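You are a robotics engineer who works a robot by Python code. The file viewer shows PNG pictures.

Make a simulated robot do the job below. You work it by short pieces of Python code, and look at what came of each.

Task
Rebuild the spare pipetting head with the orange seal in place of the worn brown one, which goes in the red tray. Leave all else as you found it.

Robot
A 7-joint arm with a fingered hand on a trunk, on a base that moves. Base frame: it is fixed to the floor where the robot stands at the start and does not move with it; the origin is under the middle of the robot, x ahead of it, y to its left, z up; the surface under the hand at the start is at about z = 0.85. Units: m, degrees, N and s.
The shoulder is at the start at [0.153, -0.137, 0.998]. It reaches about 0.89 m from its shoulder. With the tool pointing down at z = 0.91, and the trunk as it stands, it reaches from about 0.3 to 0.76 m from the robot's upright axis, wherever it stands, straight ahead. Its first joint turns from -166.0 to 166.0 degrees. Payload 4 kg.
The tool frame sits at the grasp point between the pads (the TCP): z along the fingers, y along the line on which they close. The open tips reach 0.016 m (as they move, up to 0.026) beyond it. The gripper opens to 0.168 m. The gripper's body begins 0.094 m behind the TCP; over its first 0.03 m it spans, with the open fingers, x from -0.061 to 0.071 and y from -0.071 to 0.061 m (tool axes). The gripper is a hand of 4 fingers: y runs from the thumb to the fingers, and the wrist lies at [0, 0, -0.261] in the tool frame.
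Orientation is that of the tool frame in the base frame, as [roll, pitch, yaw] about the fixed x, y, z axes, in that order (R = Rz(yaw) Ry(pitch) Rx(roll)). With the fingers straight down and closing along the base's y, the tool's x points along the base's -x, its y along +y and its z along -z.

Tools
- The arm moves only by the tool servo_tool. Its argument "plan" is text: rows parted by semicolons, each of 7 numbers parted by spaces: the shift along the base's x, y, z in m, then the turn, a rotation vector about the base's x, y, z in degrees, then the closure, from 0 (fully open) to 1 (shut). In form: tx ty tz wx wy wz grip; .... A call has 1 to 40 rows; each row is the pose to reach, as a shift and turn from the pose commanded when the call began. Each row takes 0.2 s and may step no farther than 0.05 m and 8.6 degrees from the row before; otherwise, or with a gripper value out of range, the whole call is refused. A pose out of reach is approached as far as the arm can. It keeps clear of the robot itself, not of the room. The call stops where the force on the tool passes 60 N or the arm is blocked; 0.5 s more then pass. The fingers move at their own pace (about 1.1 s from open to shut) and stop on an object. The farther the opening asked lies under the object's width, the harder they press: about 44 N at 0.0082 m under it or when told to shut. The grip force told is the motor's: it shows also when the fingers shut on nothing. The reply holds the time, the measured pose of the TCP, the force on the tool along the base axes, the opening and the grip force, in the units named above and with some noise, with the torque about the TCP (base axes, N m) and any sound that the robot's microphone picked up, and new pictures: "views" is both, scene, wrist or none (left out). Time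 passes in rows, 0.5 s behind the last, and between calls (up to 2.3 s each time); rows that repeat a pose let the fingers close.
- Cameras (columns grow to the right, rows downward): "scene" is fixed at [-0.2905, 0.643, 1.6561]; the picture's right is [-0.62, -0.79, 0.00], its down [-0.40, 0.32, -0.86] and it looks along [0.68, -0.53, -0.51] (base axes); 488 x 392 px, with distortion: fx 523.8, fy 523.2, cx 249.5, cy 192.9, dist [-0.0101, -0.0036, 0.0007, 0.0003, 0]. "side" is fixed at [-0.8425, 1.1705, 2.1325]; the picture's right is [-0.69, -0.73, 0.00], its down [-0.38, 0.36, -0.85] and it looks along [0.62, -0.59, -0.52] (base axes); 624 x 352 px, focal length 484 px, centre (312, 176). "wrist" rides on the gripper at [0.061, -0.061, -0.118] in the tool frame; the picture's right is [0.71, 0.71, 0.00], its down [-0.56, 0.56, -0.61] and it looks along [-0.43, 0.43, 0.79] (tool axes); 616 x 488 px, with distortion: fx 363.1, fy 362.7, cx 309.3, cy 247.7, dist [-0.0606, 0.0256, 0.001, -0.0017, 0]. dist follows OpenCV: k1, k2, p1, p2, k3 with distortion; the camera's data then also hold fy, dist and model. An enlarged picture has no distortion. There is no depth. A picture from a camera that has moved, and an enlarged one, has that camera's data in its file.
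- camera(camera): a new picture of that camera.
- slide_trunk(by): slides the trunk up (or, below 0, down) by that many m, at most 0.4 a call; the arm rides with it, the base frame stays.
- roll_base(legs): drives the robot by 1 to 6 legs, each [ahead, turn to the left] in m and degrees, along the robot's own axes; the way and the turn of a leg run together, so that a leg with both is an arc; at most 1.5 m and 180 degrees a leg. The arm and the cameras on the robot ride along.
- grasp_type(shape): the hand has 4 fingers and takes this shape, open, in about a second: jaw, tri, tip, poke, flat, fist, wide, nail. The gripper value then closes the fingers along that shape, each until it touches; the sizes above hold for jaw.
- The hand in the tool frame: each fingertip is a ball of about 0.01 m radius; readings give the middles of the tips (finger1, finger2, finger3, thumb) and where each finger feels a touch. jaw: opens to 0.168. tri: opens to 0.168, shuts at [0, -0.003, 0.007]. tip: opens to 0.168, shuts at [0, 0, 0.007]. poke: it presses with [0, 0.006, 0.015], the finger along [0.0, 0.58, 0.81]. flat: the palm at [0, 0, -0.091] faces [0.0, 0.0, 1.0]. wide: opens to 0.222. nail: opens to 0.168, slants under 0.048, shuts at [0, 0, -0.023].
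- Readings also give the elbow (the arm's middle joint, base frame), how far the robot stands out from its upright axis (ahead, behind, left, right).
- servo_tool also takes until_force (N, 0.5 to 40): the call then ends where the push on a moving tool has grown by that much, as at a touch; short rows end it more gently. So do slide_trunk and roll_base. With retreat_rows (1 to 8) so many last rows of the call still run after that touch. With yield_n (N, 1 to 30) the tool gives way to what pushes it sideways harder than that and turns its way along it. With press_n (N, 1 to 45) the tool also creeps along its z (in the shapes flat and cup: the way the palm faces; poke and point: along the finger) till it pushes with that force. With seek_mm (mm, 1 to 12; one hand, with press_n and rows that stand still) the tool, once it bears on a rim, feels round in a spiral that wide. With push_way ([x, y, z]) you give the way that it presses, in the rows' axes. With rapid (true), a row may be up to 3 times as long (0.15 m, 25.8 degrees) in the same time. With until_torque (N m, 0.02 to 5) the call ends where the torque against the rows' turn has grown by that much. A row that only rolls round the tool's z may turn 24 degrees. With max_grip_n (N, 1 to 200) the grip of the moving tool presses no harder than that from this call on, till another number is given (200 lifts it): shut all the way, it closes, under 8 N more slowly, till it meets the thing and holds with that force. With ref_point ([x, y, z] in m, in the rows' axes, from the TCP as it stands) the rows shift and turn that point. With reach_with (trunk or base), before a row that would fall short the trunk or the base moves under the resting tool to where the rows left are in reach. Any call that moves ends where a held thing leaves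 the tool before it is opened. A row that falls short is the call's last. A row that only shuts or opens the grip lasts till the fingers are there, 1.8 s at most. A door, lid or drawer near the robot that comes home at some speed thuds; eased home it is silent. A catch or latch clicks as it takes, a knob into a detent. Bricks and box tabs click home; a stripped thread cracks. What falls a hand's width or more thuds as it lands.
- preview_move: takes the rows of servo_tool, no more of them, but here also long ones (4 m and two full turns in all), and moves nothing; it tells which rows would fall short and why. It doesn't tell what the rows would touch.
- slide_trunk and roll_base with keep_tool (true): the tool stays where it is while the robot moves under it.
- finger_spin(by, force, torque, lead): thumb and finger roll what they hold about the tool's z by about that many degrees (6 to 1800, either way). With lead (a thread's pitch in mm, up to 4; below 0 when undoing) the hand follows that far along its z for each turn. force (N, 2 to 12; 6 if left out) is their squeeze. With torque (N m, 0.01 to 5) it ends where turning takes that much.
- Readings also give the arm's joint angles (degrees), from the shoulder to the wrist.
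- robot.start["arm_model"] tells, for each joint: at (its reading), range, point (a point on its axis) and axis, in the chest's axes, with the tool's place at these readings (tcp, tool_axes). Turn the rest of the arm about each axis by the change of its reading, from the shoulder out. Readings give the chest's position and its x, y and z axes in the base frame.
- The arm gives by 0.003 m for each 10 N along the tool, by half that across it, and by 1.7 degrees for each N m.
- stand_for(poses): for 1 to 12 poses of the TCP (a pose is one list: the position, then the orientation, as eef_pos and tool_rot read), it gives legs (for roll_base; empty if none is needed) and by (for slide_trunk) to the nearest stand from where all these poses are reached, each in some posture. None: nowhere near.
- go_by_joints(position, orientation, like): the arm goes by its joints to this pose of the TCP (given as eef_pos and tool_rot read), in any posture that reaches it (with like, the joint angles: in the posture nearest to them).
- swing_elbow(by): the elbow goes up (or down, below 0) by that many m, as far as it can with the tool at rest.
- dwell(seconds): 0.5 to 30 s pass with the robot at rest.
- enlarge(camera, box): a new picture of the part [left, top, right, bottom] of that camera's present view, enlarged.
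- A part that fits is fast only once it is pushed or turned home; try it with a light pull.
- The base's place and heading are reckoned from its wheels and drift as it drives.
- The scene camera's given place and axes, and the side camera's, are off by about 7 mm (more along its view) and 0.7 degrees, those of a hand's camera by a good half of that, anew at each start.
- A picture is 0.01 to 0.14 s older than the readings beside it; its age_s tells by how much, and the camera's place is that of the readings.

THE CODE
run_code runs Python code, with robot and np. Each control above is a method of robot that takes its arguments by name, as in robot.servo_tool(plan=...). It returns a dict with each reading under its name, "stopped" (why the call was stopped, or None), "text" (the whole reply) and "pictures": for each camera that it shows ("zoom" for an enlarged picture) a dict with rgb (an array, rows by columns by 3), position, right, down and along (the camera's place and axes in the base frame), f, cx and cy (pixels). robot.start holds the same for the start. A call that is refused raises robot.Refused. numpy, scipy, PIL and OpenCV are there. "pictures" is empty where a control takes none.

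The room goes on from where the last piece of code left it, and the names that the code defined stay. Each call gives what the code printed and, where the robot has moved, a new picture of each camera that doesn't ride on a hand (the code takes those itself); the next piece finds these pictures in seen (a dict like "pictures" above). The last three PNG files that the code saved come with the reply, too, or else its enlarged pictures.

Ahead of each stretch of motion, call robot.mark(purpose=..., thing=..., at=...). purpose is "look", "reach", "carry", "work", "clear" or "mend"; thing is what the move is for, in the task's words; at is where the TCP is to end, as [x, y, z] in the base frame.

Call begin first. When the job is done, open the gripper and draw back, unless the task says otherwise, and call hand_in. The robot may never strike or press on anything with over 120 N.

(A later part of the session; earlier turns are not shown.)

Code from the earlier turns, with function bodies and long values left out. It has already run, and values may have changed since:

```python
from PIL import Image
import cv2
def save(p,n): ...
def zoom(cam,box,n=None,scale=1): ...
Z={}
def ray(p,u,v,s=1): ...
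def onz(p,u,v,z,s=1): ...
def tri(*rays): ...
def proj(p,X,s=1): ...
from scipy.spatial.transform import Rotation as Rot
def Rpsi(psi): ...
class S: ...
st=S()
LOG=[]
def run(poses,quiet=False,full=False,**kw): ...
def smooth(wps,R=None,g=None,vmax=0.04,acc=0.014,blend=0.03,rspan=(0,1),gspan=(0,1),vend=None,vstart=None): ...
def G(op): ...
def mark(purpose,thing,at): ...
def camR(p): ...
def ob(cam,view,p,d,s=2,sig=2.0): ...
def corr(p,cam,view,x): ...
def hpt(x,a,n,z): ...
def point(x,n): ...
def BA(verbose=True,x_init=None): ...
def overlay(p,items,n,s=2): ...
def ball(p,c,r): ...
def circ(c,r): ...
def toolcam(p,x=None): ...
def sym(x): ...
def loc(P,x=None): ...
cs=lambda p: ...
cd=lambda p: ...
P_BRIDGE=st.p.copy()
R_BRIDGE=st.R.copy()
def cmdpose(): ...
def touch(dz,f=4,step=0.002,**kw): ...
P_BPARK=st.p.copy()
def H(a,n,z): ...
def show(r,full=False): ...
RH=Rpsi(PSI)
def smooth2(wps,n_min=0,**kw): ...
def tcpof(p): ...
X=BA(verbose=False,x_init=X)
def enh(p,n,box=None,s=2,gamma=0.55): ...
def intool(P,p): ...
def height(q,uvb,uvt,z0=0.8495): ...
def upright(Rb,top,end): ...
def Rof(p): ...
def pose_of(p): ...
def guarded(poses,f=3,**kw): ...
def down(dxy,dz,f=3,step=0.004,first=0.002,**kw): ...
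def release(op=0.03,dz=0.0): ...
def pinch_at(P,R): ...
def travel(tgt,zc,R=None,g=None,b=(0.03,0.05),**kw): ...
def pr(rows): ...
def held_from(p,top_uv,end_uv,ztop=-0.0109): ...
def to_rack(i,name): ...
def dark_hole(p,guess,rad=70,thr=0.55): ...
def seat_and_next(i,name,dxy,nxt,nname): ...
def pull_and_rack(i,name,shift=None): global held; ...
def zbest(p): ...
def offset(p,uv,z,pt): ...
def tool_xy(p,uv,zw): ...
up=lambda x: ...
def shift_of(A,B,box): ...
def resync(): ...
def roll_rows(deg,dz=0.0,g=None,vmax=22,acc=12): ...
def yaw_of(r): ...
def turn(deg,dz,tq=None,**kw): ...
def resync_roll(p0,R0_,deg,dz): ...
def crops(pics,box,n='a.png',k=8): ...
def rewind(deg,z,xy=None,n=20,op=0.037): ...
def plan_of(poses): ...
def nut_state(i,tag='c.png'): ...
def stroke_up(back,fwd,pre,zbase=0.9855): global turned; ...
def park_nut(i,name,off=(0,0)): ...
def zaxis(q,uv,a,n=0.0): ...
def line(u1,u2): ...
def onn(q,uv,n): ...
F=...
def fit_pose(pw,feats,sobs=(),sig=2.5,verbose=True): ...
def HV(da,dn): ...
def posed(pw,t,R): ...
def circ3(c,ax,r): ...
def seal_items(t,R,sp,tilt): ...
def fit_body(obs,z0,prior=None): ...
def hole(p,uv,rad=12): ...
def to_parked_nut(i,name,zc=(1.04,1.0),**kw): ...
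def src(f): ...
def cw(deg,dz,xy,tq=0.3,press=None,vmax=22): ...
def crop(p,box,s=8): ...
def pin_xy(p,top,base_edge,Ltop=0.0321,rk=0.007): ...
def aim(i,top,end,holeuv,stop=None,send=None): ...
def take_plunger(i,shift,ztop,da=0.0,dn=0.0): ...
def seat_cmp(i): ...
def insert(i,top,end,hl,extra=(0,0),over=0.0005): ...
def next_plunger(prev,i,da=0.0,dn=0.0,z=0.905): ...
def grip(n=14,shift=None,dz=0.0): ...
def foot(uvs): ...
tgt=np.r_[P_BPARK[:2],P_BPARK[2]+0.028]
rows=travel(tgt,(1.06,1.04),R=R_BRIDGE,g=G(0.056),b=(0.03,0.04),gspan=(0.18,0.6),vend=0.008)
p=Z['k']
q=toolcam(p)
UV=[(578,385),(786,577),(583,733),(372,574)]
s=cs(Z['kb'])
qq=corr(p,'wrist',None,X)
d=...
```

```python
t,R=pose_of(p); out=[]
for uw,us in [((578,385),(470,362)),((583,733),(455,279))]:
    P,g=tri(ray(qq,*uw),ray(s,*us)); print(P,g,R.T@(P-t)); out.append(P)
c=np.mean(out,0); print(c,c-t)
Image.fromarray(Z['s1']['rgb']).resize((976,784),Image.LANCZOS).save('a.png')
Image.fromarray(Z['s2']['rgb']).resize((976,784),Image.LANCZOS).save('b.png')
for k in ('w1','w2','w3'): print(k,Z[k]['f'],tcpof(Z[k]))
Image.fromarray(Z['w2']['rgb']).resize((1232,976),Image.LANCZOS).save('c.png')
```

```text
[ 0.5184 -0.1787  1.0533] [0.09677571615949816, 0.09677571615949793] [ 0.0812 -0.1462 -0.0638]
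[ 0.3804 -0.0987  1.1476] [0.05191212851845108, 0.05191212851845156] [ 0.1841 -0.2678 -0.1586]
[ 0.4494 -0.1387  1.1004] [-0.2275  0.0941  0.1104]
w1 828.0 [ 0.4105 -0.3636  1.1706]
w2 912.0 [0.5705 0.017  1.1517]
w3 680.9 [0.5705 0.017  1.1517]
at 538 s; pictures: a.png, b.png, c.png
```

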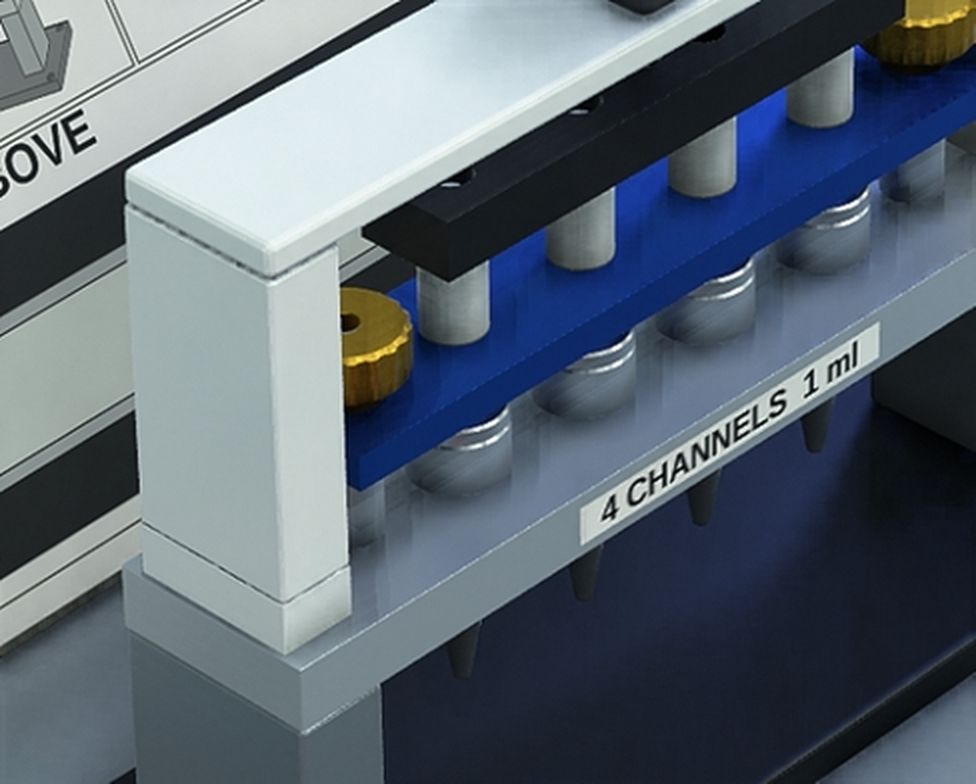

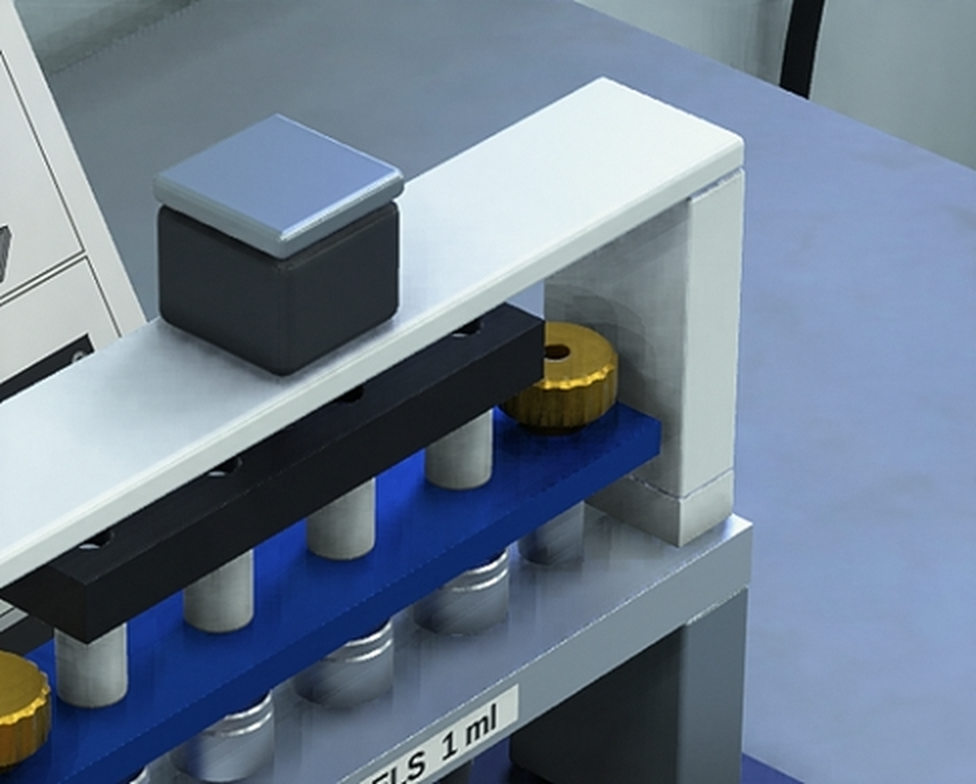

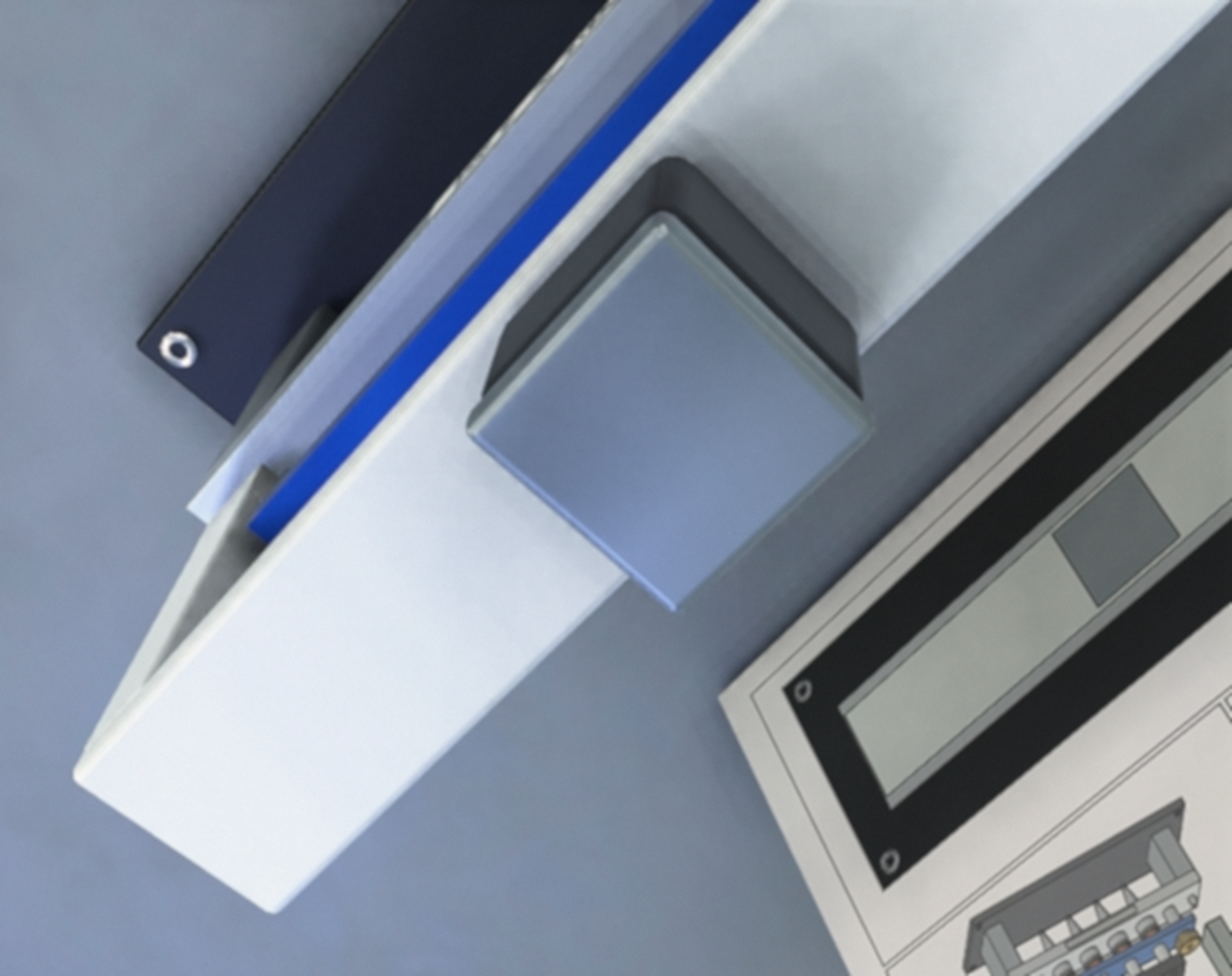

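```python
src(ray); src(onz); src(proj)
def ray2(c,uv): 
    o=c['position']; d=onz(c,*uv,o[2]-0.1,2)-o; return o,d/np.linalg.norm(d)
out=[]
for uw,us in [((578,385),(470,362)),((583,733),(455,279))]:
    P,g=tri(ray2(qq,uw),ray2(s,us)); print(P,g,R.T@(P-t)); out.append(P)
c=np.mean(out,0); print(c,c-t)
s2=cs(Z['s2']); print('home top',[loc(onz(s2,*uv,c[2]+0.0845,2)) for uv in [(283,233),(277,116),(161,176),(400,172)]])
```

```text
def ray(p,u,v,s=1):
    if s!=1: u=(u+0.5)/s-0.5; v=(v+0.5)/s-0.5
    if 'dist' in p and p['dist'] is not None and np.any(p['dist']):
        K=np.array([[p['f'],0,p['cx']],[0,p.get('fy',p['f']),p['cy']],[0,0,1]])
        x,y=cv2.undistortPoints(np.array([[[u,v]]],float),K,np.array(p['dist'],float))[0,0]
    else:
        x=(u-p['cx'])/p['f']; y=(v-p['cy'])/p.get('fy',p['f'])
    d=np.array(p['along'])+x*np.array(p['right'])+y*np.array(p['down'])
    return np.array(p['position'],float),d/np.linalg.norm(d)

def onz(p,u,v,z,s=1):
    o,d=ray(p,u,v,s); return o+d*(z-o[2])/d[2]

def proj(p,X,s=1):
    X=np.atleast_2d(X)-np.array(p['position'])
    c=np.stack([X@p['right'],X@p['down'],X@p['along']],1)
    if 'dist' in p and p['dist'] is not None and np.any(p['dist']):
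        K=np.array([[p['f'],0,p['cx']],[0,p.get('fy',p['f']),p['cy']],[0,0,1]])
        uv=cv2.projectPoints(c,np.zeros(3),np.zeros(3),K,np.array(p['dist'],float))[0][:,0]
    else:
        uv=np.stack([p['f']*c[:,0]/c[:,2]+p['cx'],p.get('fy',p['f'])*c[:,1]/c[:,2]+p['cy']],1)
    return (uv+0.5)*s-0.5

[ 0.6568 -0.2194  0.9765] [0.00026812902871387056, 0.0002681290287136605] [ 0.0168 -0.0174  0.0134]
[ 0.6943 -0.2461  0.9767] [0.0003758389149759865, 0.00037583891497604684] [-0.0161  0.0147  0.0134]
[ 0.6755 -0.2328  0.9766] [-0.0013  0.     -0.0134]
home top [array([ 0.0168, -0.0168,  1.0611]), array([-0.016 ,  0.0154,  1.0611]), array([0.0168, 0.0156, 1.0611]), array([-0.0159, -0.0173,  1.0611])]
at 538 s; pictures: none, as the robot has not moved
```

```python
tgt=np.array([0.6746,-0.2338,0.9625])
mark('reach','bridge',tgt)
r=run(smooth([tgt],vend=0.005))
r=grip(25)
Z['g']=zoom('wrist',[0,0,616,488],'a.png',2); print(tcpof(Z['g']),st.p,zbest(Z['g']))
zc=P_BRIDGE[2]+0.092
hov=hpt(X,0.0002,-0.0012,P_BRIDGE[2]+0.0104+0.007); print(hov,loc(P_BRIDGE),loc(st.p))
Z['kb']=zoom('scene',[245,135,335,205],'b.png',2)
```

```text
cmd [ 0.6746 -0.2338  0.9625] | clock=539.1 eef_pos=[0.6739, -0.2352, 0.9612] tool_rot=[180.0, 0.3, 100.2] contact_force=[0.0, 0.3, 0.3] ft_torque=[0.0, 0.0, 0.01] opening=0.0558 grasp_force=0.0 fingertips=[[0.0369, -0.0004, 0.0063], [-0.0017, 0.0381, 0.0071], [-0.0369, -0.0006, 0.0063], [0.0004, -0.0372, 0.0056]]
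cmd [ 0.6746 -0.2338  0.9625] | clock=540.8 eef_pos=[0.6741, -0.2351, 0.9607] tool_rot=[180.0, 0.2, 100.2] contact_force=[0.7, 0.4, 0.2] ft_torque=[-0.01, -0.09, -0.01] opening=0.0311 grasp_force=24.3 fingertips=[[0.0248, 0.0003, 0.0071], [-0.0002, 0.0249, 0.007], [-0.0233, 0.0004, 0.0069], [0.0001, -0.0229, 0.0057]] touch=[[0.0188, -0.0001, 0.0067], [0.0002, 0.0195, 0.0073], [-0.017, -0.0003, 0.0072], [0.0, -0.0171, 0.0058]]
    mean force: [0.16, -0.22, 0.25]
[ 0.6762 -0.2345  0.9603] [ 0.6746 -0.2338  0.9625] 0.9611666666666667
[0.5589 0.0119 1.0669] [ 0.0002 -0.0019  1.0495] [-0.262   0.0698  0.9625]
at 541 s; pictures: scene, side, a.png, b.png
```

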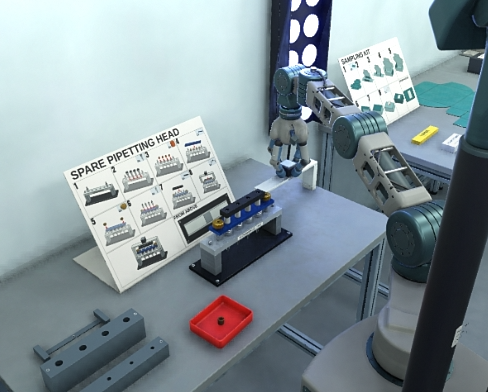

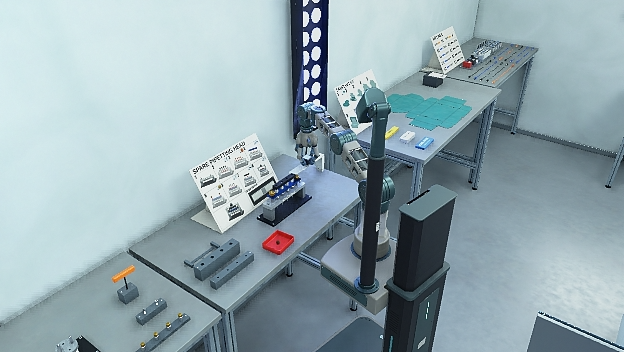

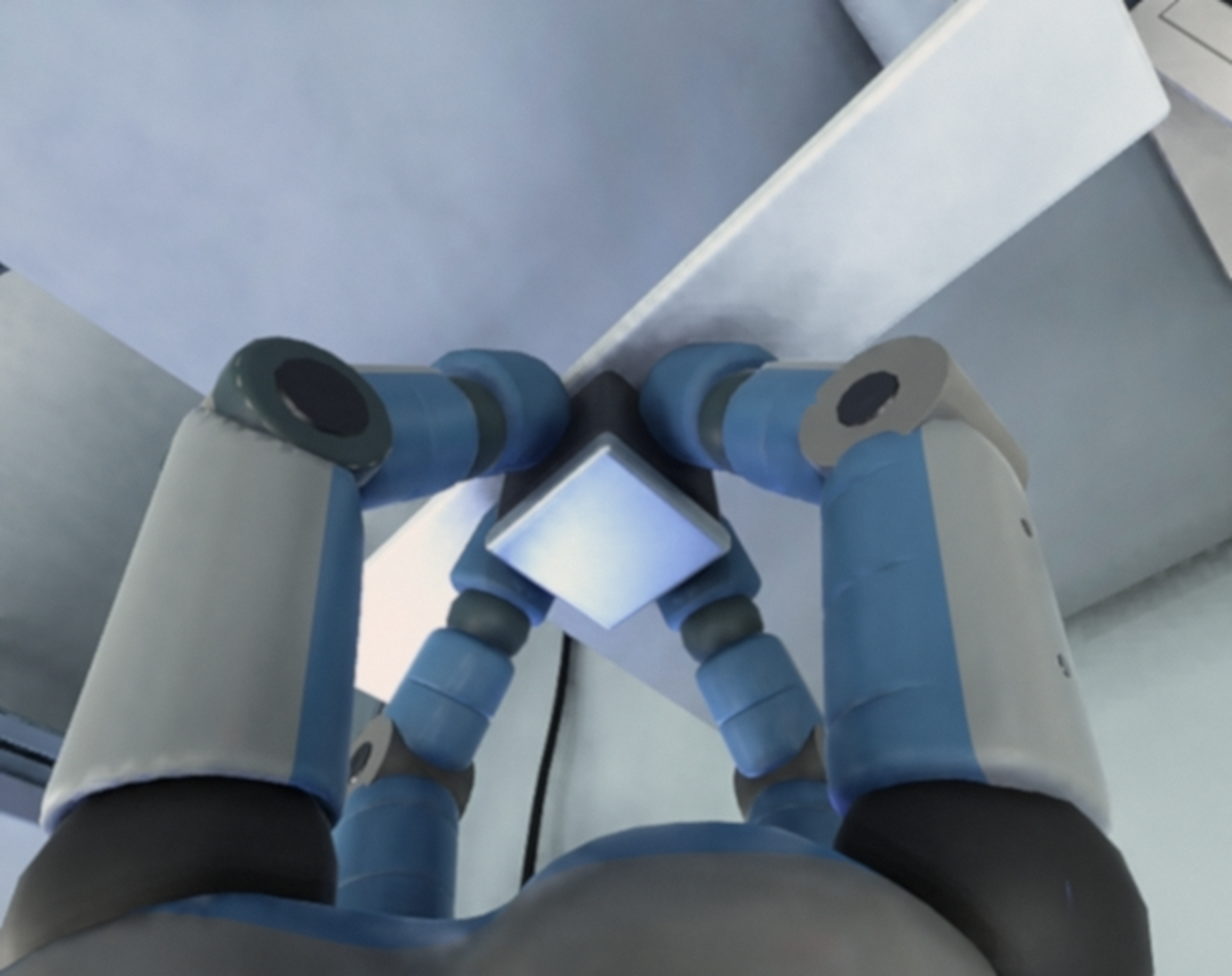

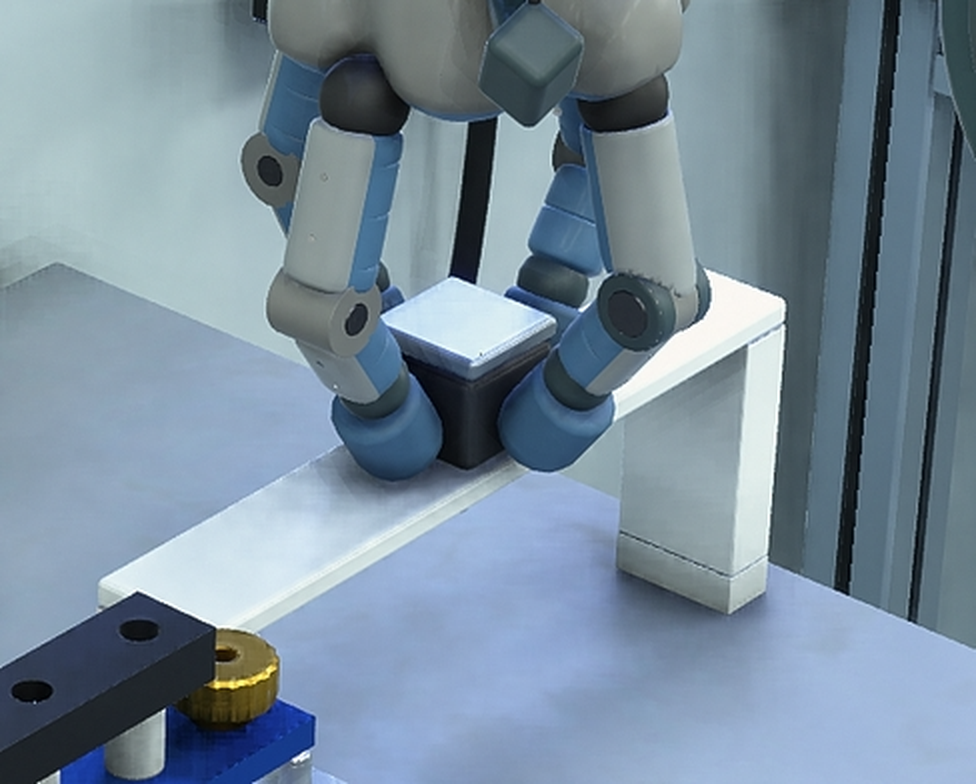

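```python
p=Z['g']; q=toolcam(p)
ZT=-(0.9766-0.9607)
for zt in (ZT,ZT+0.001):
    C=np.array([onz(q,*uv,zt,2) for uv in [(606,449),(727,553),(610,628),(492,549)]]); print(zt,C.mean(0),np.linalg.norm(np.roll(C,1,0)-C,axis=1))
Z['g2']=zoom('wrist',[200,150,410,320],'a.png',2)
Z['g3']=zoom('wrist',[400,0,616,170],'b.png',2)
cb=np.array([0.0008,0.0009,0])
hov=hpt(X,0.0002,-0.0014,0)-R_BRIDGE@cb; hov[2]=1.0465+0.0104+0.008
zc=1.139
wps=[np.r_[st.p[:2],1.07],hpt(X,-0.15,0.062,zc-0.012),hpt(X,-0.06,0.03,zc),np.r_[hov[:2],zc],hov]
rows=smooth(wps,R=R_BRIDGE,blend=[0.06,0.04,0.03,0.022],vmax=0.033,vstart=0.005,vend=0.004)
print(len(rows),robot.preview_move(plan=plan_of(rows))['text'][:200])
for P,_,_ in rows: l=loc(P); print(np.round(l,3),'left foot a',round(l[0]+0.1115,3),'z',round(P[2]-0.113,3))
```

```text
-0.015900000000000025 [ 0.0019  0.0002 -0.0159] [0.0323 0.0339 0.0316 0.0322]
-0.014900000000000024 [ 0.0012  0.0008 -0.0149] [0.0326 0.0342 0.0319 0.0325]
21 every row is in reach
fingertips at the last pose, as now bent (base frame): [[0.554, 0.035, 1.058], [0.583, 0.015, 1.058], [0.562, -0.012, 1.058], [0.535, 0.007, 1.059]]
[-0.262  0.07   0.965] left foot a -0.15 z 0.852
[-0.262  0.07   0.973] left foot a -0.15 z 0.86
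[-0.262  0.07   0.986] left foot a -0.15 z 0.873
[-0.262  0.07   1.004] left foot a -0.15 z 0.891
[-0.261  0.07   1.026] left foot a -0.149 z 0.913
[-0.253  0.069  1.053] left foot a -0.142 z 0.94
[-0.235  0.068  1.079] left foot a -0.123 z 0.966
[-0.208  0.066  1.097] left foot a -0.097 z 0.984
[-0.179  0.064  1.112] left foot a -0.067 z 0.999
[-0.149  0.059  1.124] left foot a -0.037 z 1.011
[-0.118  0.051  1.131] left foot a -0.006 z 1.018
[-0.087  0.04   1.135] left foot a 0.024 z 1.022
[-0.057  0.027  1.138] left foot a 0.054 z 1.025
[-0.03   0.014  1.139] left foot a 0.081 z 1.026
[-0.008  0.002  1.136] left foot a 0.104 z 1.023
[-0.001 -0.002  1.116] left foot a 0.111 z 1.003
[-0.001 -0.002  1.098] left foot a 0.111 z 0.985
[-0.001 -0.002  1.084] left foot a 0.111 z 0.971
[-0.001 -0.002  1.074] left foot a 0.111 z 0.961
[-0.001 -0.002  1.067] left foot a 0.111 z 0.954
[-0.001 -0.002  1.065] left foot a 0.111 z 0.952
at 541 s; pictures: scene, side, a.png, b.png
```

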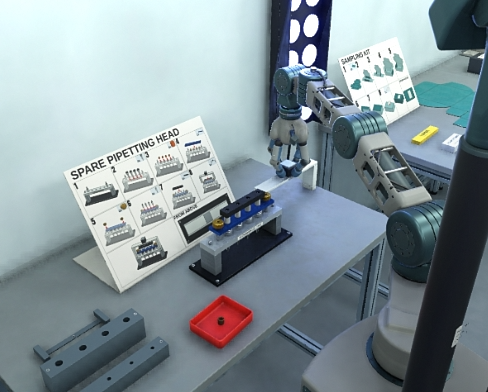

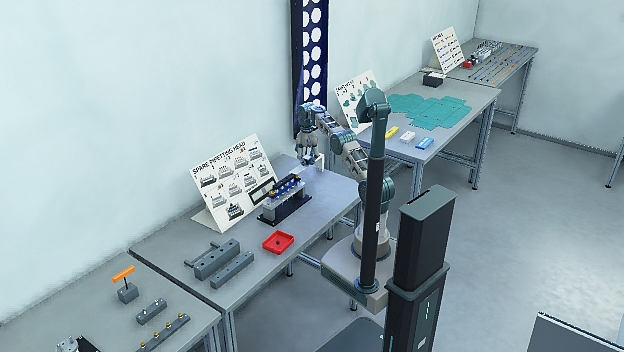

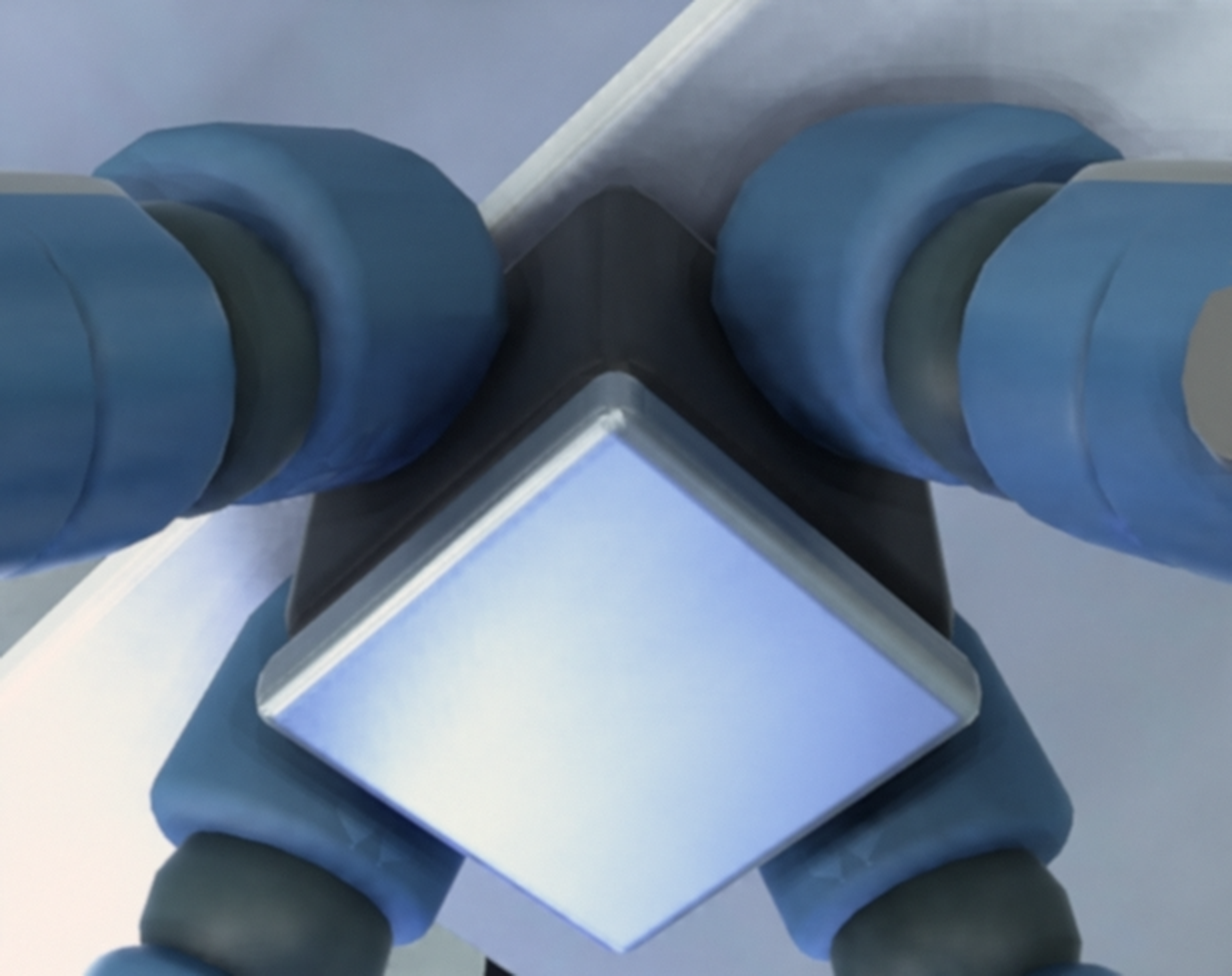

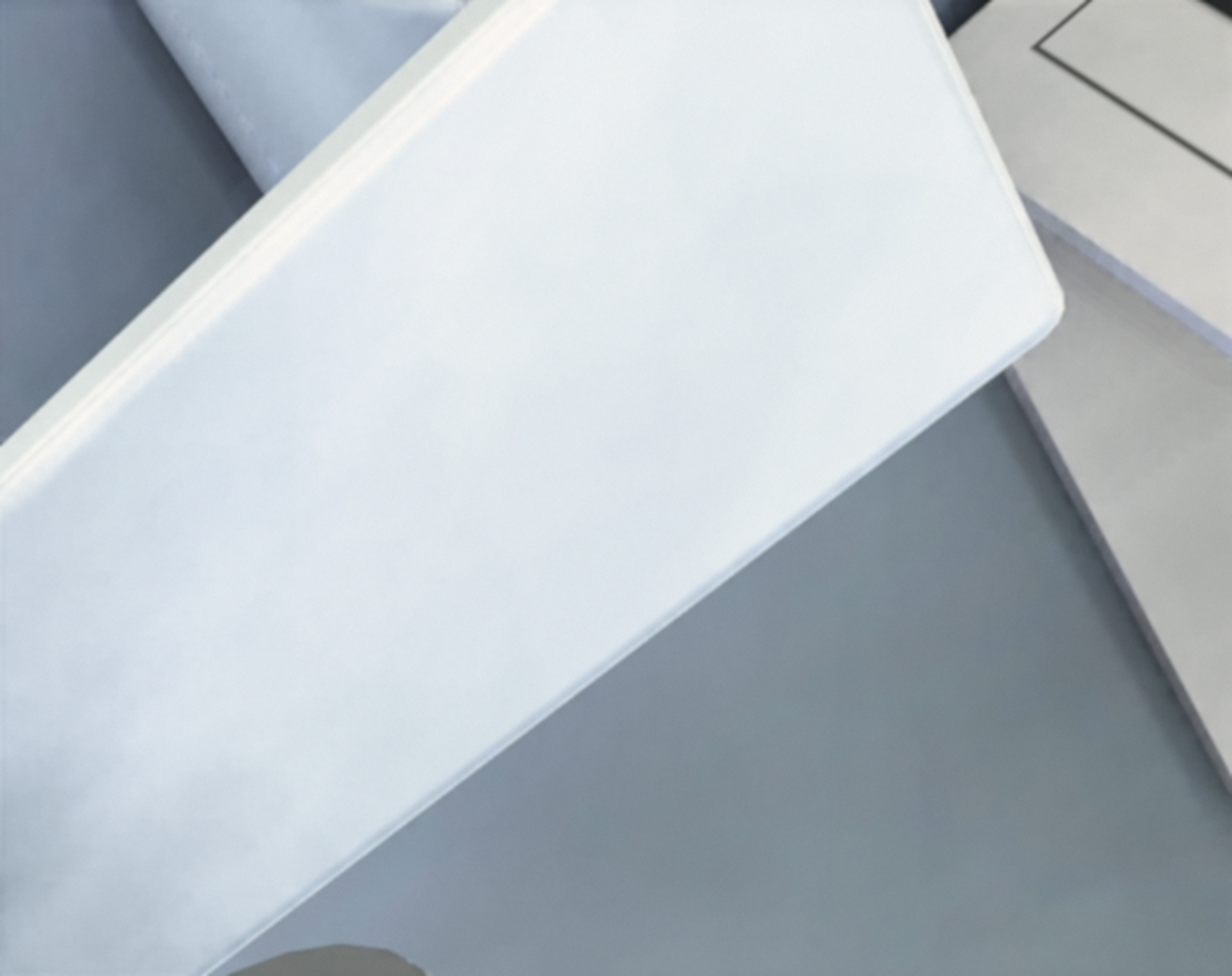

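```python
print({k:loc(v) for k,v in F.items()} if isinstance(F,dict) else F)
cb=np.array([0.0012,0.0008,0])
hov=hpt(X,0.0002,-0.0012,0)-R_BRIDGE@cb; hov[2]=1.088
wps=[np.r_[st.p[:2],1.07],hpt(X,-0.15,0.060,zc-0.012),hpt(X,-0.06,0.03,zc),np.r_[hov[:2],zc],hov]
rows=smooth(wps,R=R_BRIDGE,blend=[0.06,0.04,0.03,0.022],vmax=0.033,vstart=0.005,vend=0.005)
pv=robot.preview_move(plan=plan_of(rows))['text']; print(pv[:30])
if pv.startswith('every'):
    mark('carry','bridge',np.r_[hov[:2],1.0465])
    r=run(rows)
    Z['k']=zoom('wrist',[0,0,616,488],'a.png',2); print(loc(tcpof(Z['k'])),loc(st.p),zbest(Z['k']))
    Z['kl']=zoom('scene',[190,195,270,260],'b.png',2)
    Z['kr']=zoom('scene',[220,165,300,230],'c.png',2)
```

```text
{'labRT': array([-0.0457, -0.0249,  0.9298]), 'labRB': array([-0.0454, -0.0249,  0.9211]), 'labLT': array([ 0.0449, -0.0249,  0.9302]), 'labLB': array([ 0.0442, -0.0249,  0.921 ]), 'seal2': array([ 0.0178, -0.0002,  0.9583]), 'cardBR': array([-0.1142,  0.1121,  0.8531])}
every row is in reach
fingerti
cmd [0.5583 0.0106 1.088 ] | clock=545.3 eef_pos=[0.5591, 0.0103, 1.0875] tool_rot=[-179.6, 0.1, 100.1] contact_force=[-0.8, -0.3, -3.7] ft_torque=[-0.03, 0.02, 0.01] opening=0.0314 grasp_force=25.2 fingertips=[[0.0248, 0.0003, 0.0071], [-0.0002, 0.0249, 0.007], [-0.0233, 0.0004, 0.0069], [0.0005, -0.0232, 0.0053]] touch=[[0.0186, 0.0007, 0.0075], [-0.0004, 0.0193, 0.0068], [-0.0178, -0.0001, 0.0068], [0.0001, -0.0164, 0.0059]]
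[-0.0018 -0.0015  1.0879] [-0.001 -0.002  1.088] 1.0877999999999999
at 545 s; pictures: scene, side, a.png, b.png, c.png
```

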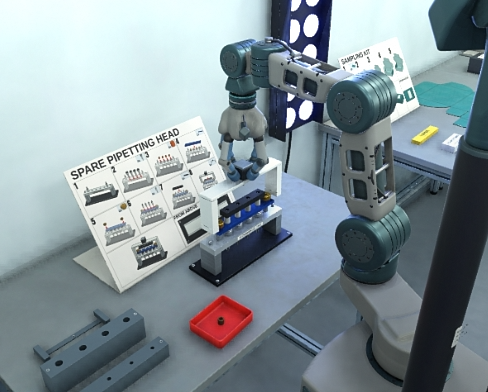

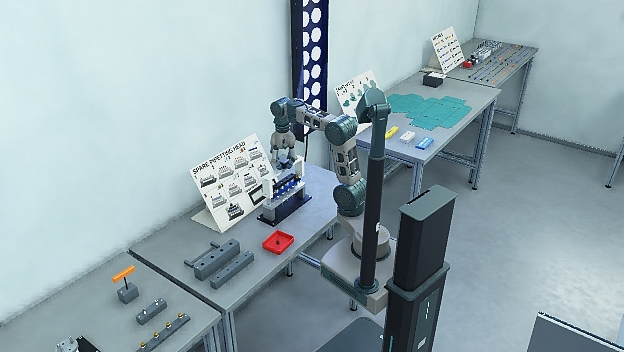

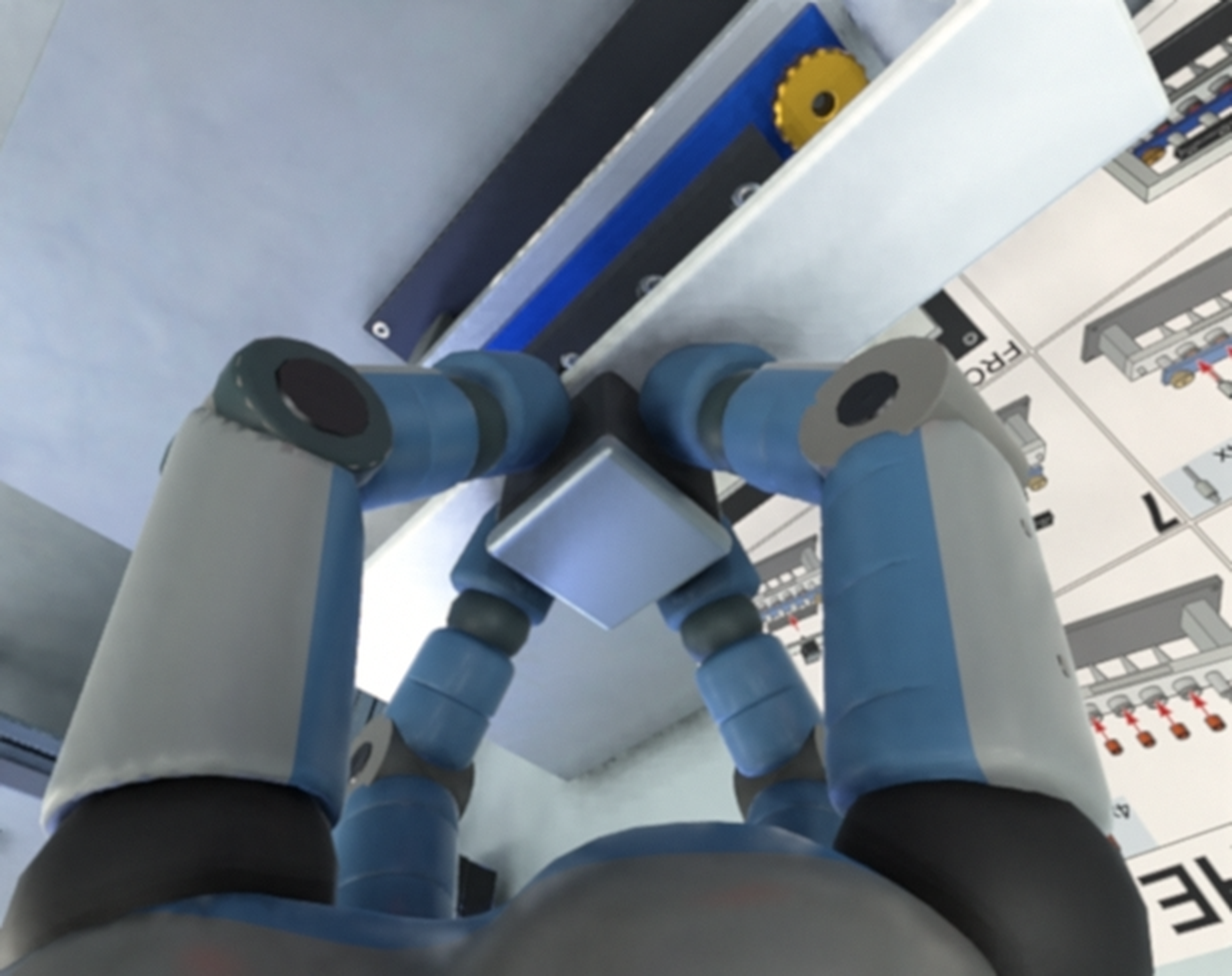

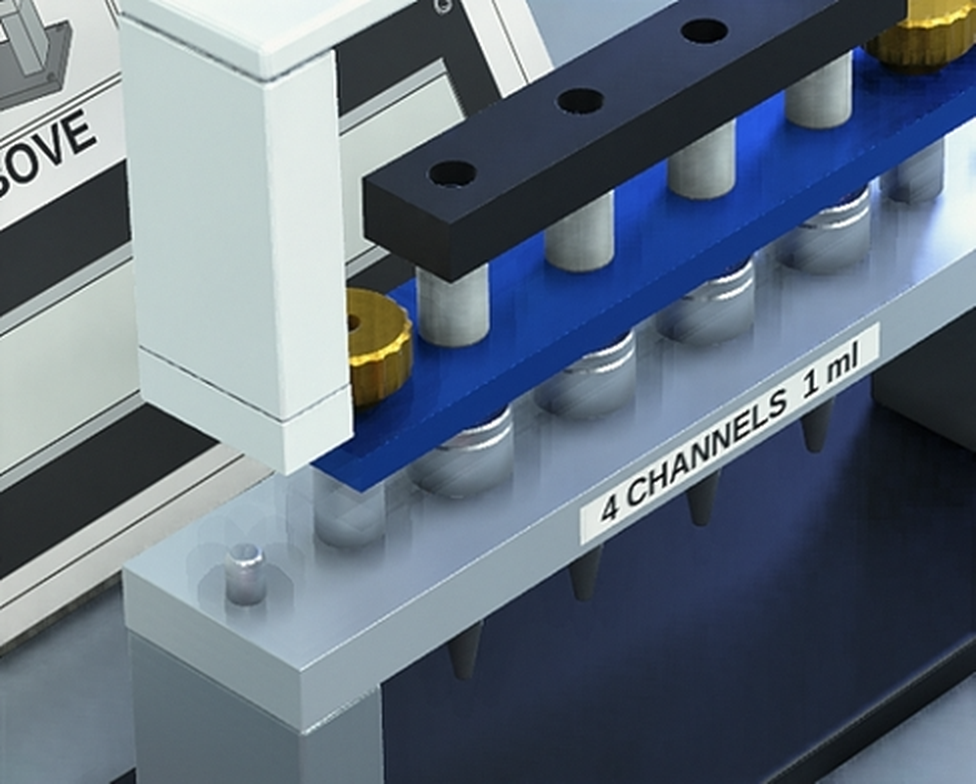

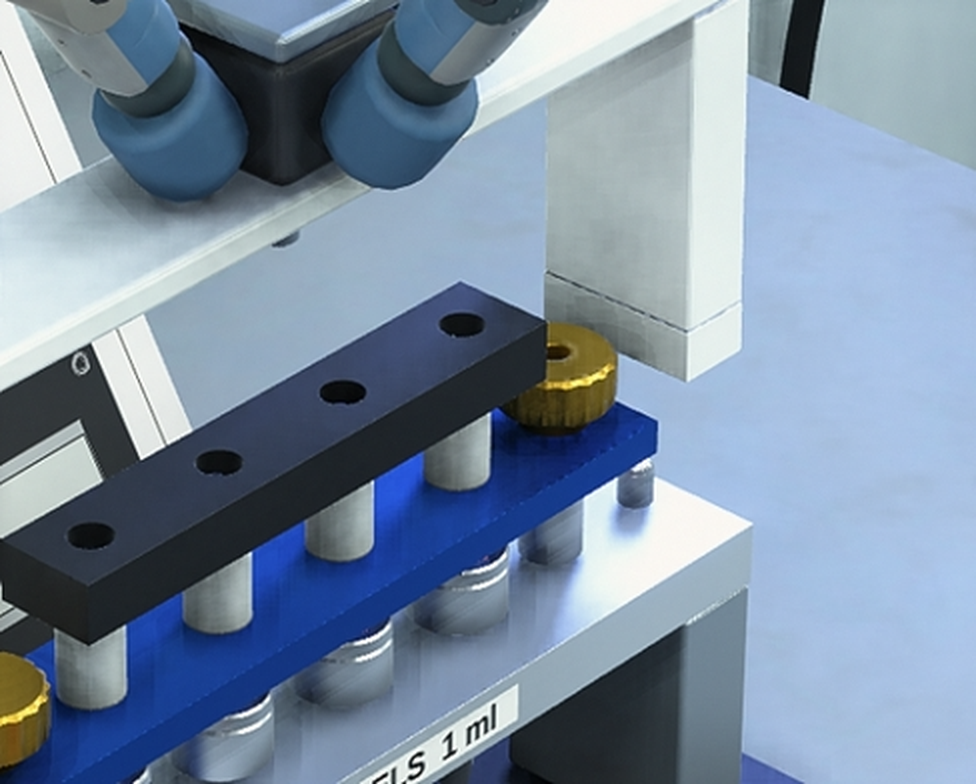

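```python
Z['ka']=zoom('wrist',[370,0,490,95],'a.png',2)
Z['kb']=zoom('wrist',[160,0,440,220],'b.png',2)
def refine(A,B,ua,ub,r=9):
    f=lambda I:cv2.cvtColor(I,cv2.COLOR_RGB2GRAY)
    return ub
FE=[('s1','kl',(285,655),(285,477),0.933),('s1','kl',(352,616),(353,437),0.933),('s1','kl',(143,573),(141,397),0.933),('s1','kl',(284,603),(283,423),0.945),
    ('s2','kr',(679,545),(687,381),0.933),('s2','kr',(733,513),(742,349),0.933),('s2','kr',(681,498),(689,331),0.945),
    ('s1','kl',(272,279),(266,83),1.018),('s2','kr',(283,233),(285,38),1.0615)]
for dz in (0.040,0.0415):
    print(dz)
    for a,b,ua,ub,z in FE:
        P=loc(onz(cs(Z[a]),*ua,z,2)); Q=loc(onz(cs(Z[b]),*ub,z+dz,2)); print(P,(Q-P)[:2]*1000)
```

```text
0.04
[ 0.1201 -0.0188  0.933 ] [-2.4693  0.7344]
[ 0.1027 -0.0194  0.933 ] [-2.9206  1.2024]
[0.1205 0.0203 0.933 ] [-2.4979  0.7109]
[ 0.1196 -0.0186  0.945 ] [-2.4121  0.9392]
[-0.1049 -0.0183  0.933 ] [-1.5779  0.7085]
[-0.1225 -0.0187  0.933 ] [-1.8986  0.893 ]
[-0.1048 -0.0185  0.945 ] [-2.0454  1.1172]
[ 0.1185 -0.0176  1.018 ] [-3.0147  2.8043]
[ 0.0173 -0.0173  1.0615] [-3.2673  2.4216]
0.0415
[ 0.1201 -0.0188  0.933 ] [-1.0389 -0.8049]
[ 0.1027 -0.0194  0.933 ] [-1.4516 -0.3366]
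[0.1205 0.0203 0.933 ] [-1.0684 -0.9131]
[ 0.1196 -0.0186  0.945 ] [-0.9557 -0.6281]
[-0.1049 -0.0183  0.933 ] [ 0.3382 -0.8317]
[-0.1225 -0.0187  0.933 ] [ 0.0563 -0.6468]
[-0.1048 -0.0185  0.945 ] [-0.0947 -0.4507]
[ 0.1185 -0.0176  1.018 ] [-1.3789  1.0414]
[ 0.0173 -0.0173  1.0615] [-1.2353  0.5228]
at 545 s; pictures: a.png, b.png
```

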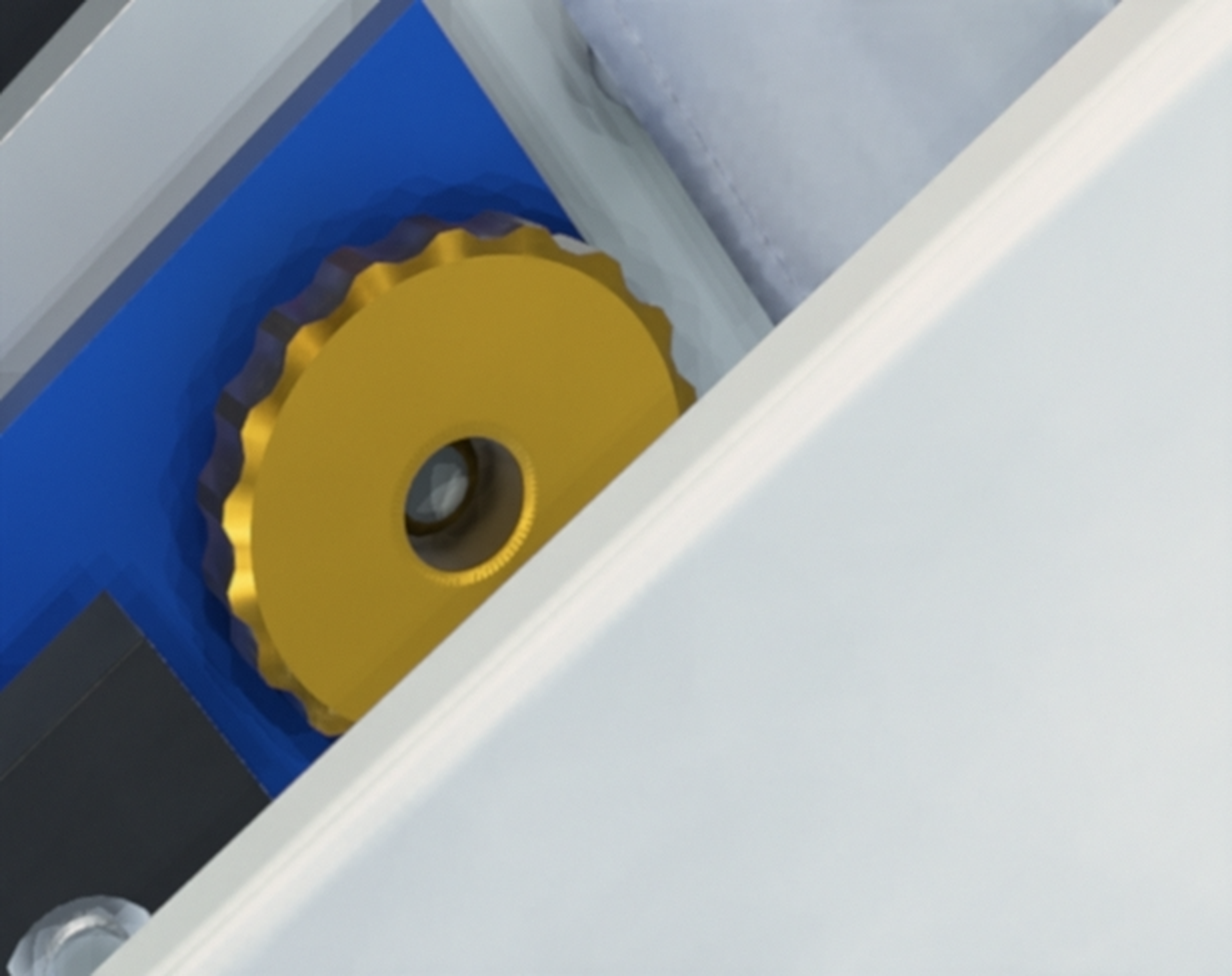

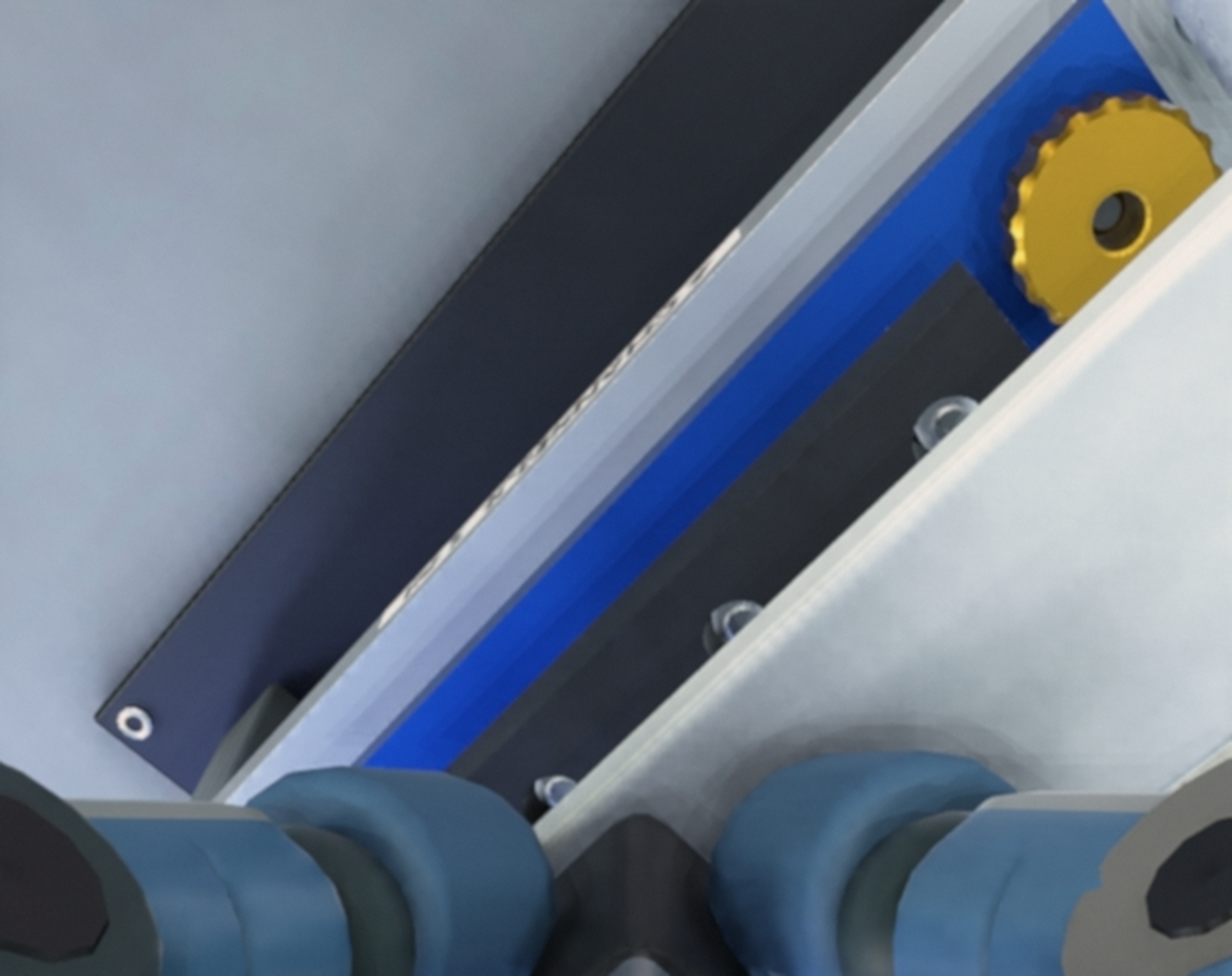

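```python
p=Z['ka']; t,R=pose_of(p); qq=corr(p,'wrist',None,X); dzc=t[2]-zbest(p)
W=lambda uv,z: loc(onz(qq,*uv,z+dzc,2))
print('nut',W((470,505),0.9832))
print('plate end',W((424,3),0.9673),W((585,240),0.9673))
print('foot bottom edge',W((568,5),0.9745),W((620,105),0.9745),W((773,323),0.9745))
print('seam',W((612,10),0.9865),W((700,155),0.9865),W((800,300),0.9865))
print('beam front bottom',W((1120,2),1.059),W((92,975),1.059))
print('bar end',W((148,640),1.003),W((270,797),1.003))
print(Rot.from_matrix(R).as_euler('xyz',degrees=True))
Image.fromarray(p['rgb']).crop((250,0,430,190)).resize((900,950),Image.BICUBIC).save('a.png')
```

```text
nut [ 0.0839 -0.0013  0.9832]
plate end [ 0.0976 -0.0194  0.9673] [ 0.0977 -0.0034  0.9673]
foot bottom edge [ 0.1022 -0.0152  0.9745] [ 0.1016 -0.0093  0.9745] [0.1021 0.0057 0.9745]
seam [ 0.1017 -0.016   0.9865] [ 0.1015 -0.0073  0.9865] [0.1018 0.0021 0.9865]
beam front bottom [ 0.102  -0.0201  1.059 ] [ 0.0571 -0.0198  1.059 ]
bar end [ 0.0666 -0.0137  1.003 ] [ 0.0666 -0.003   1.003 ]
[-179.8152    0.1132  100.0726]
at 545 s; pictures: a.png
```

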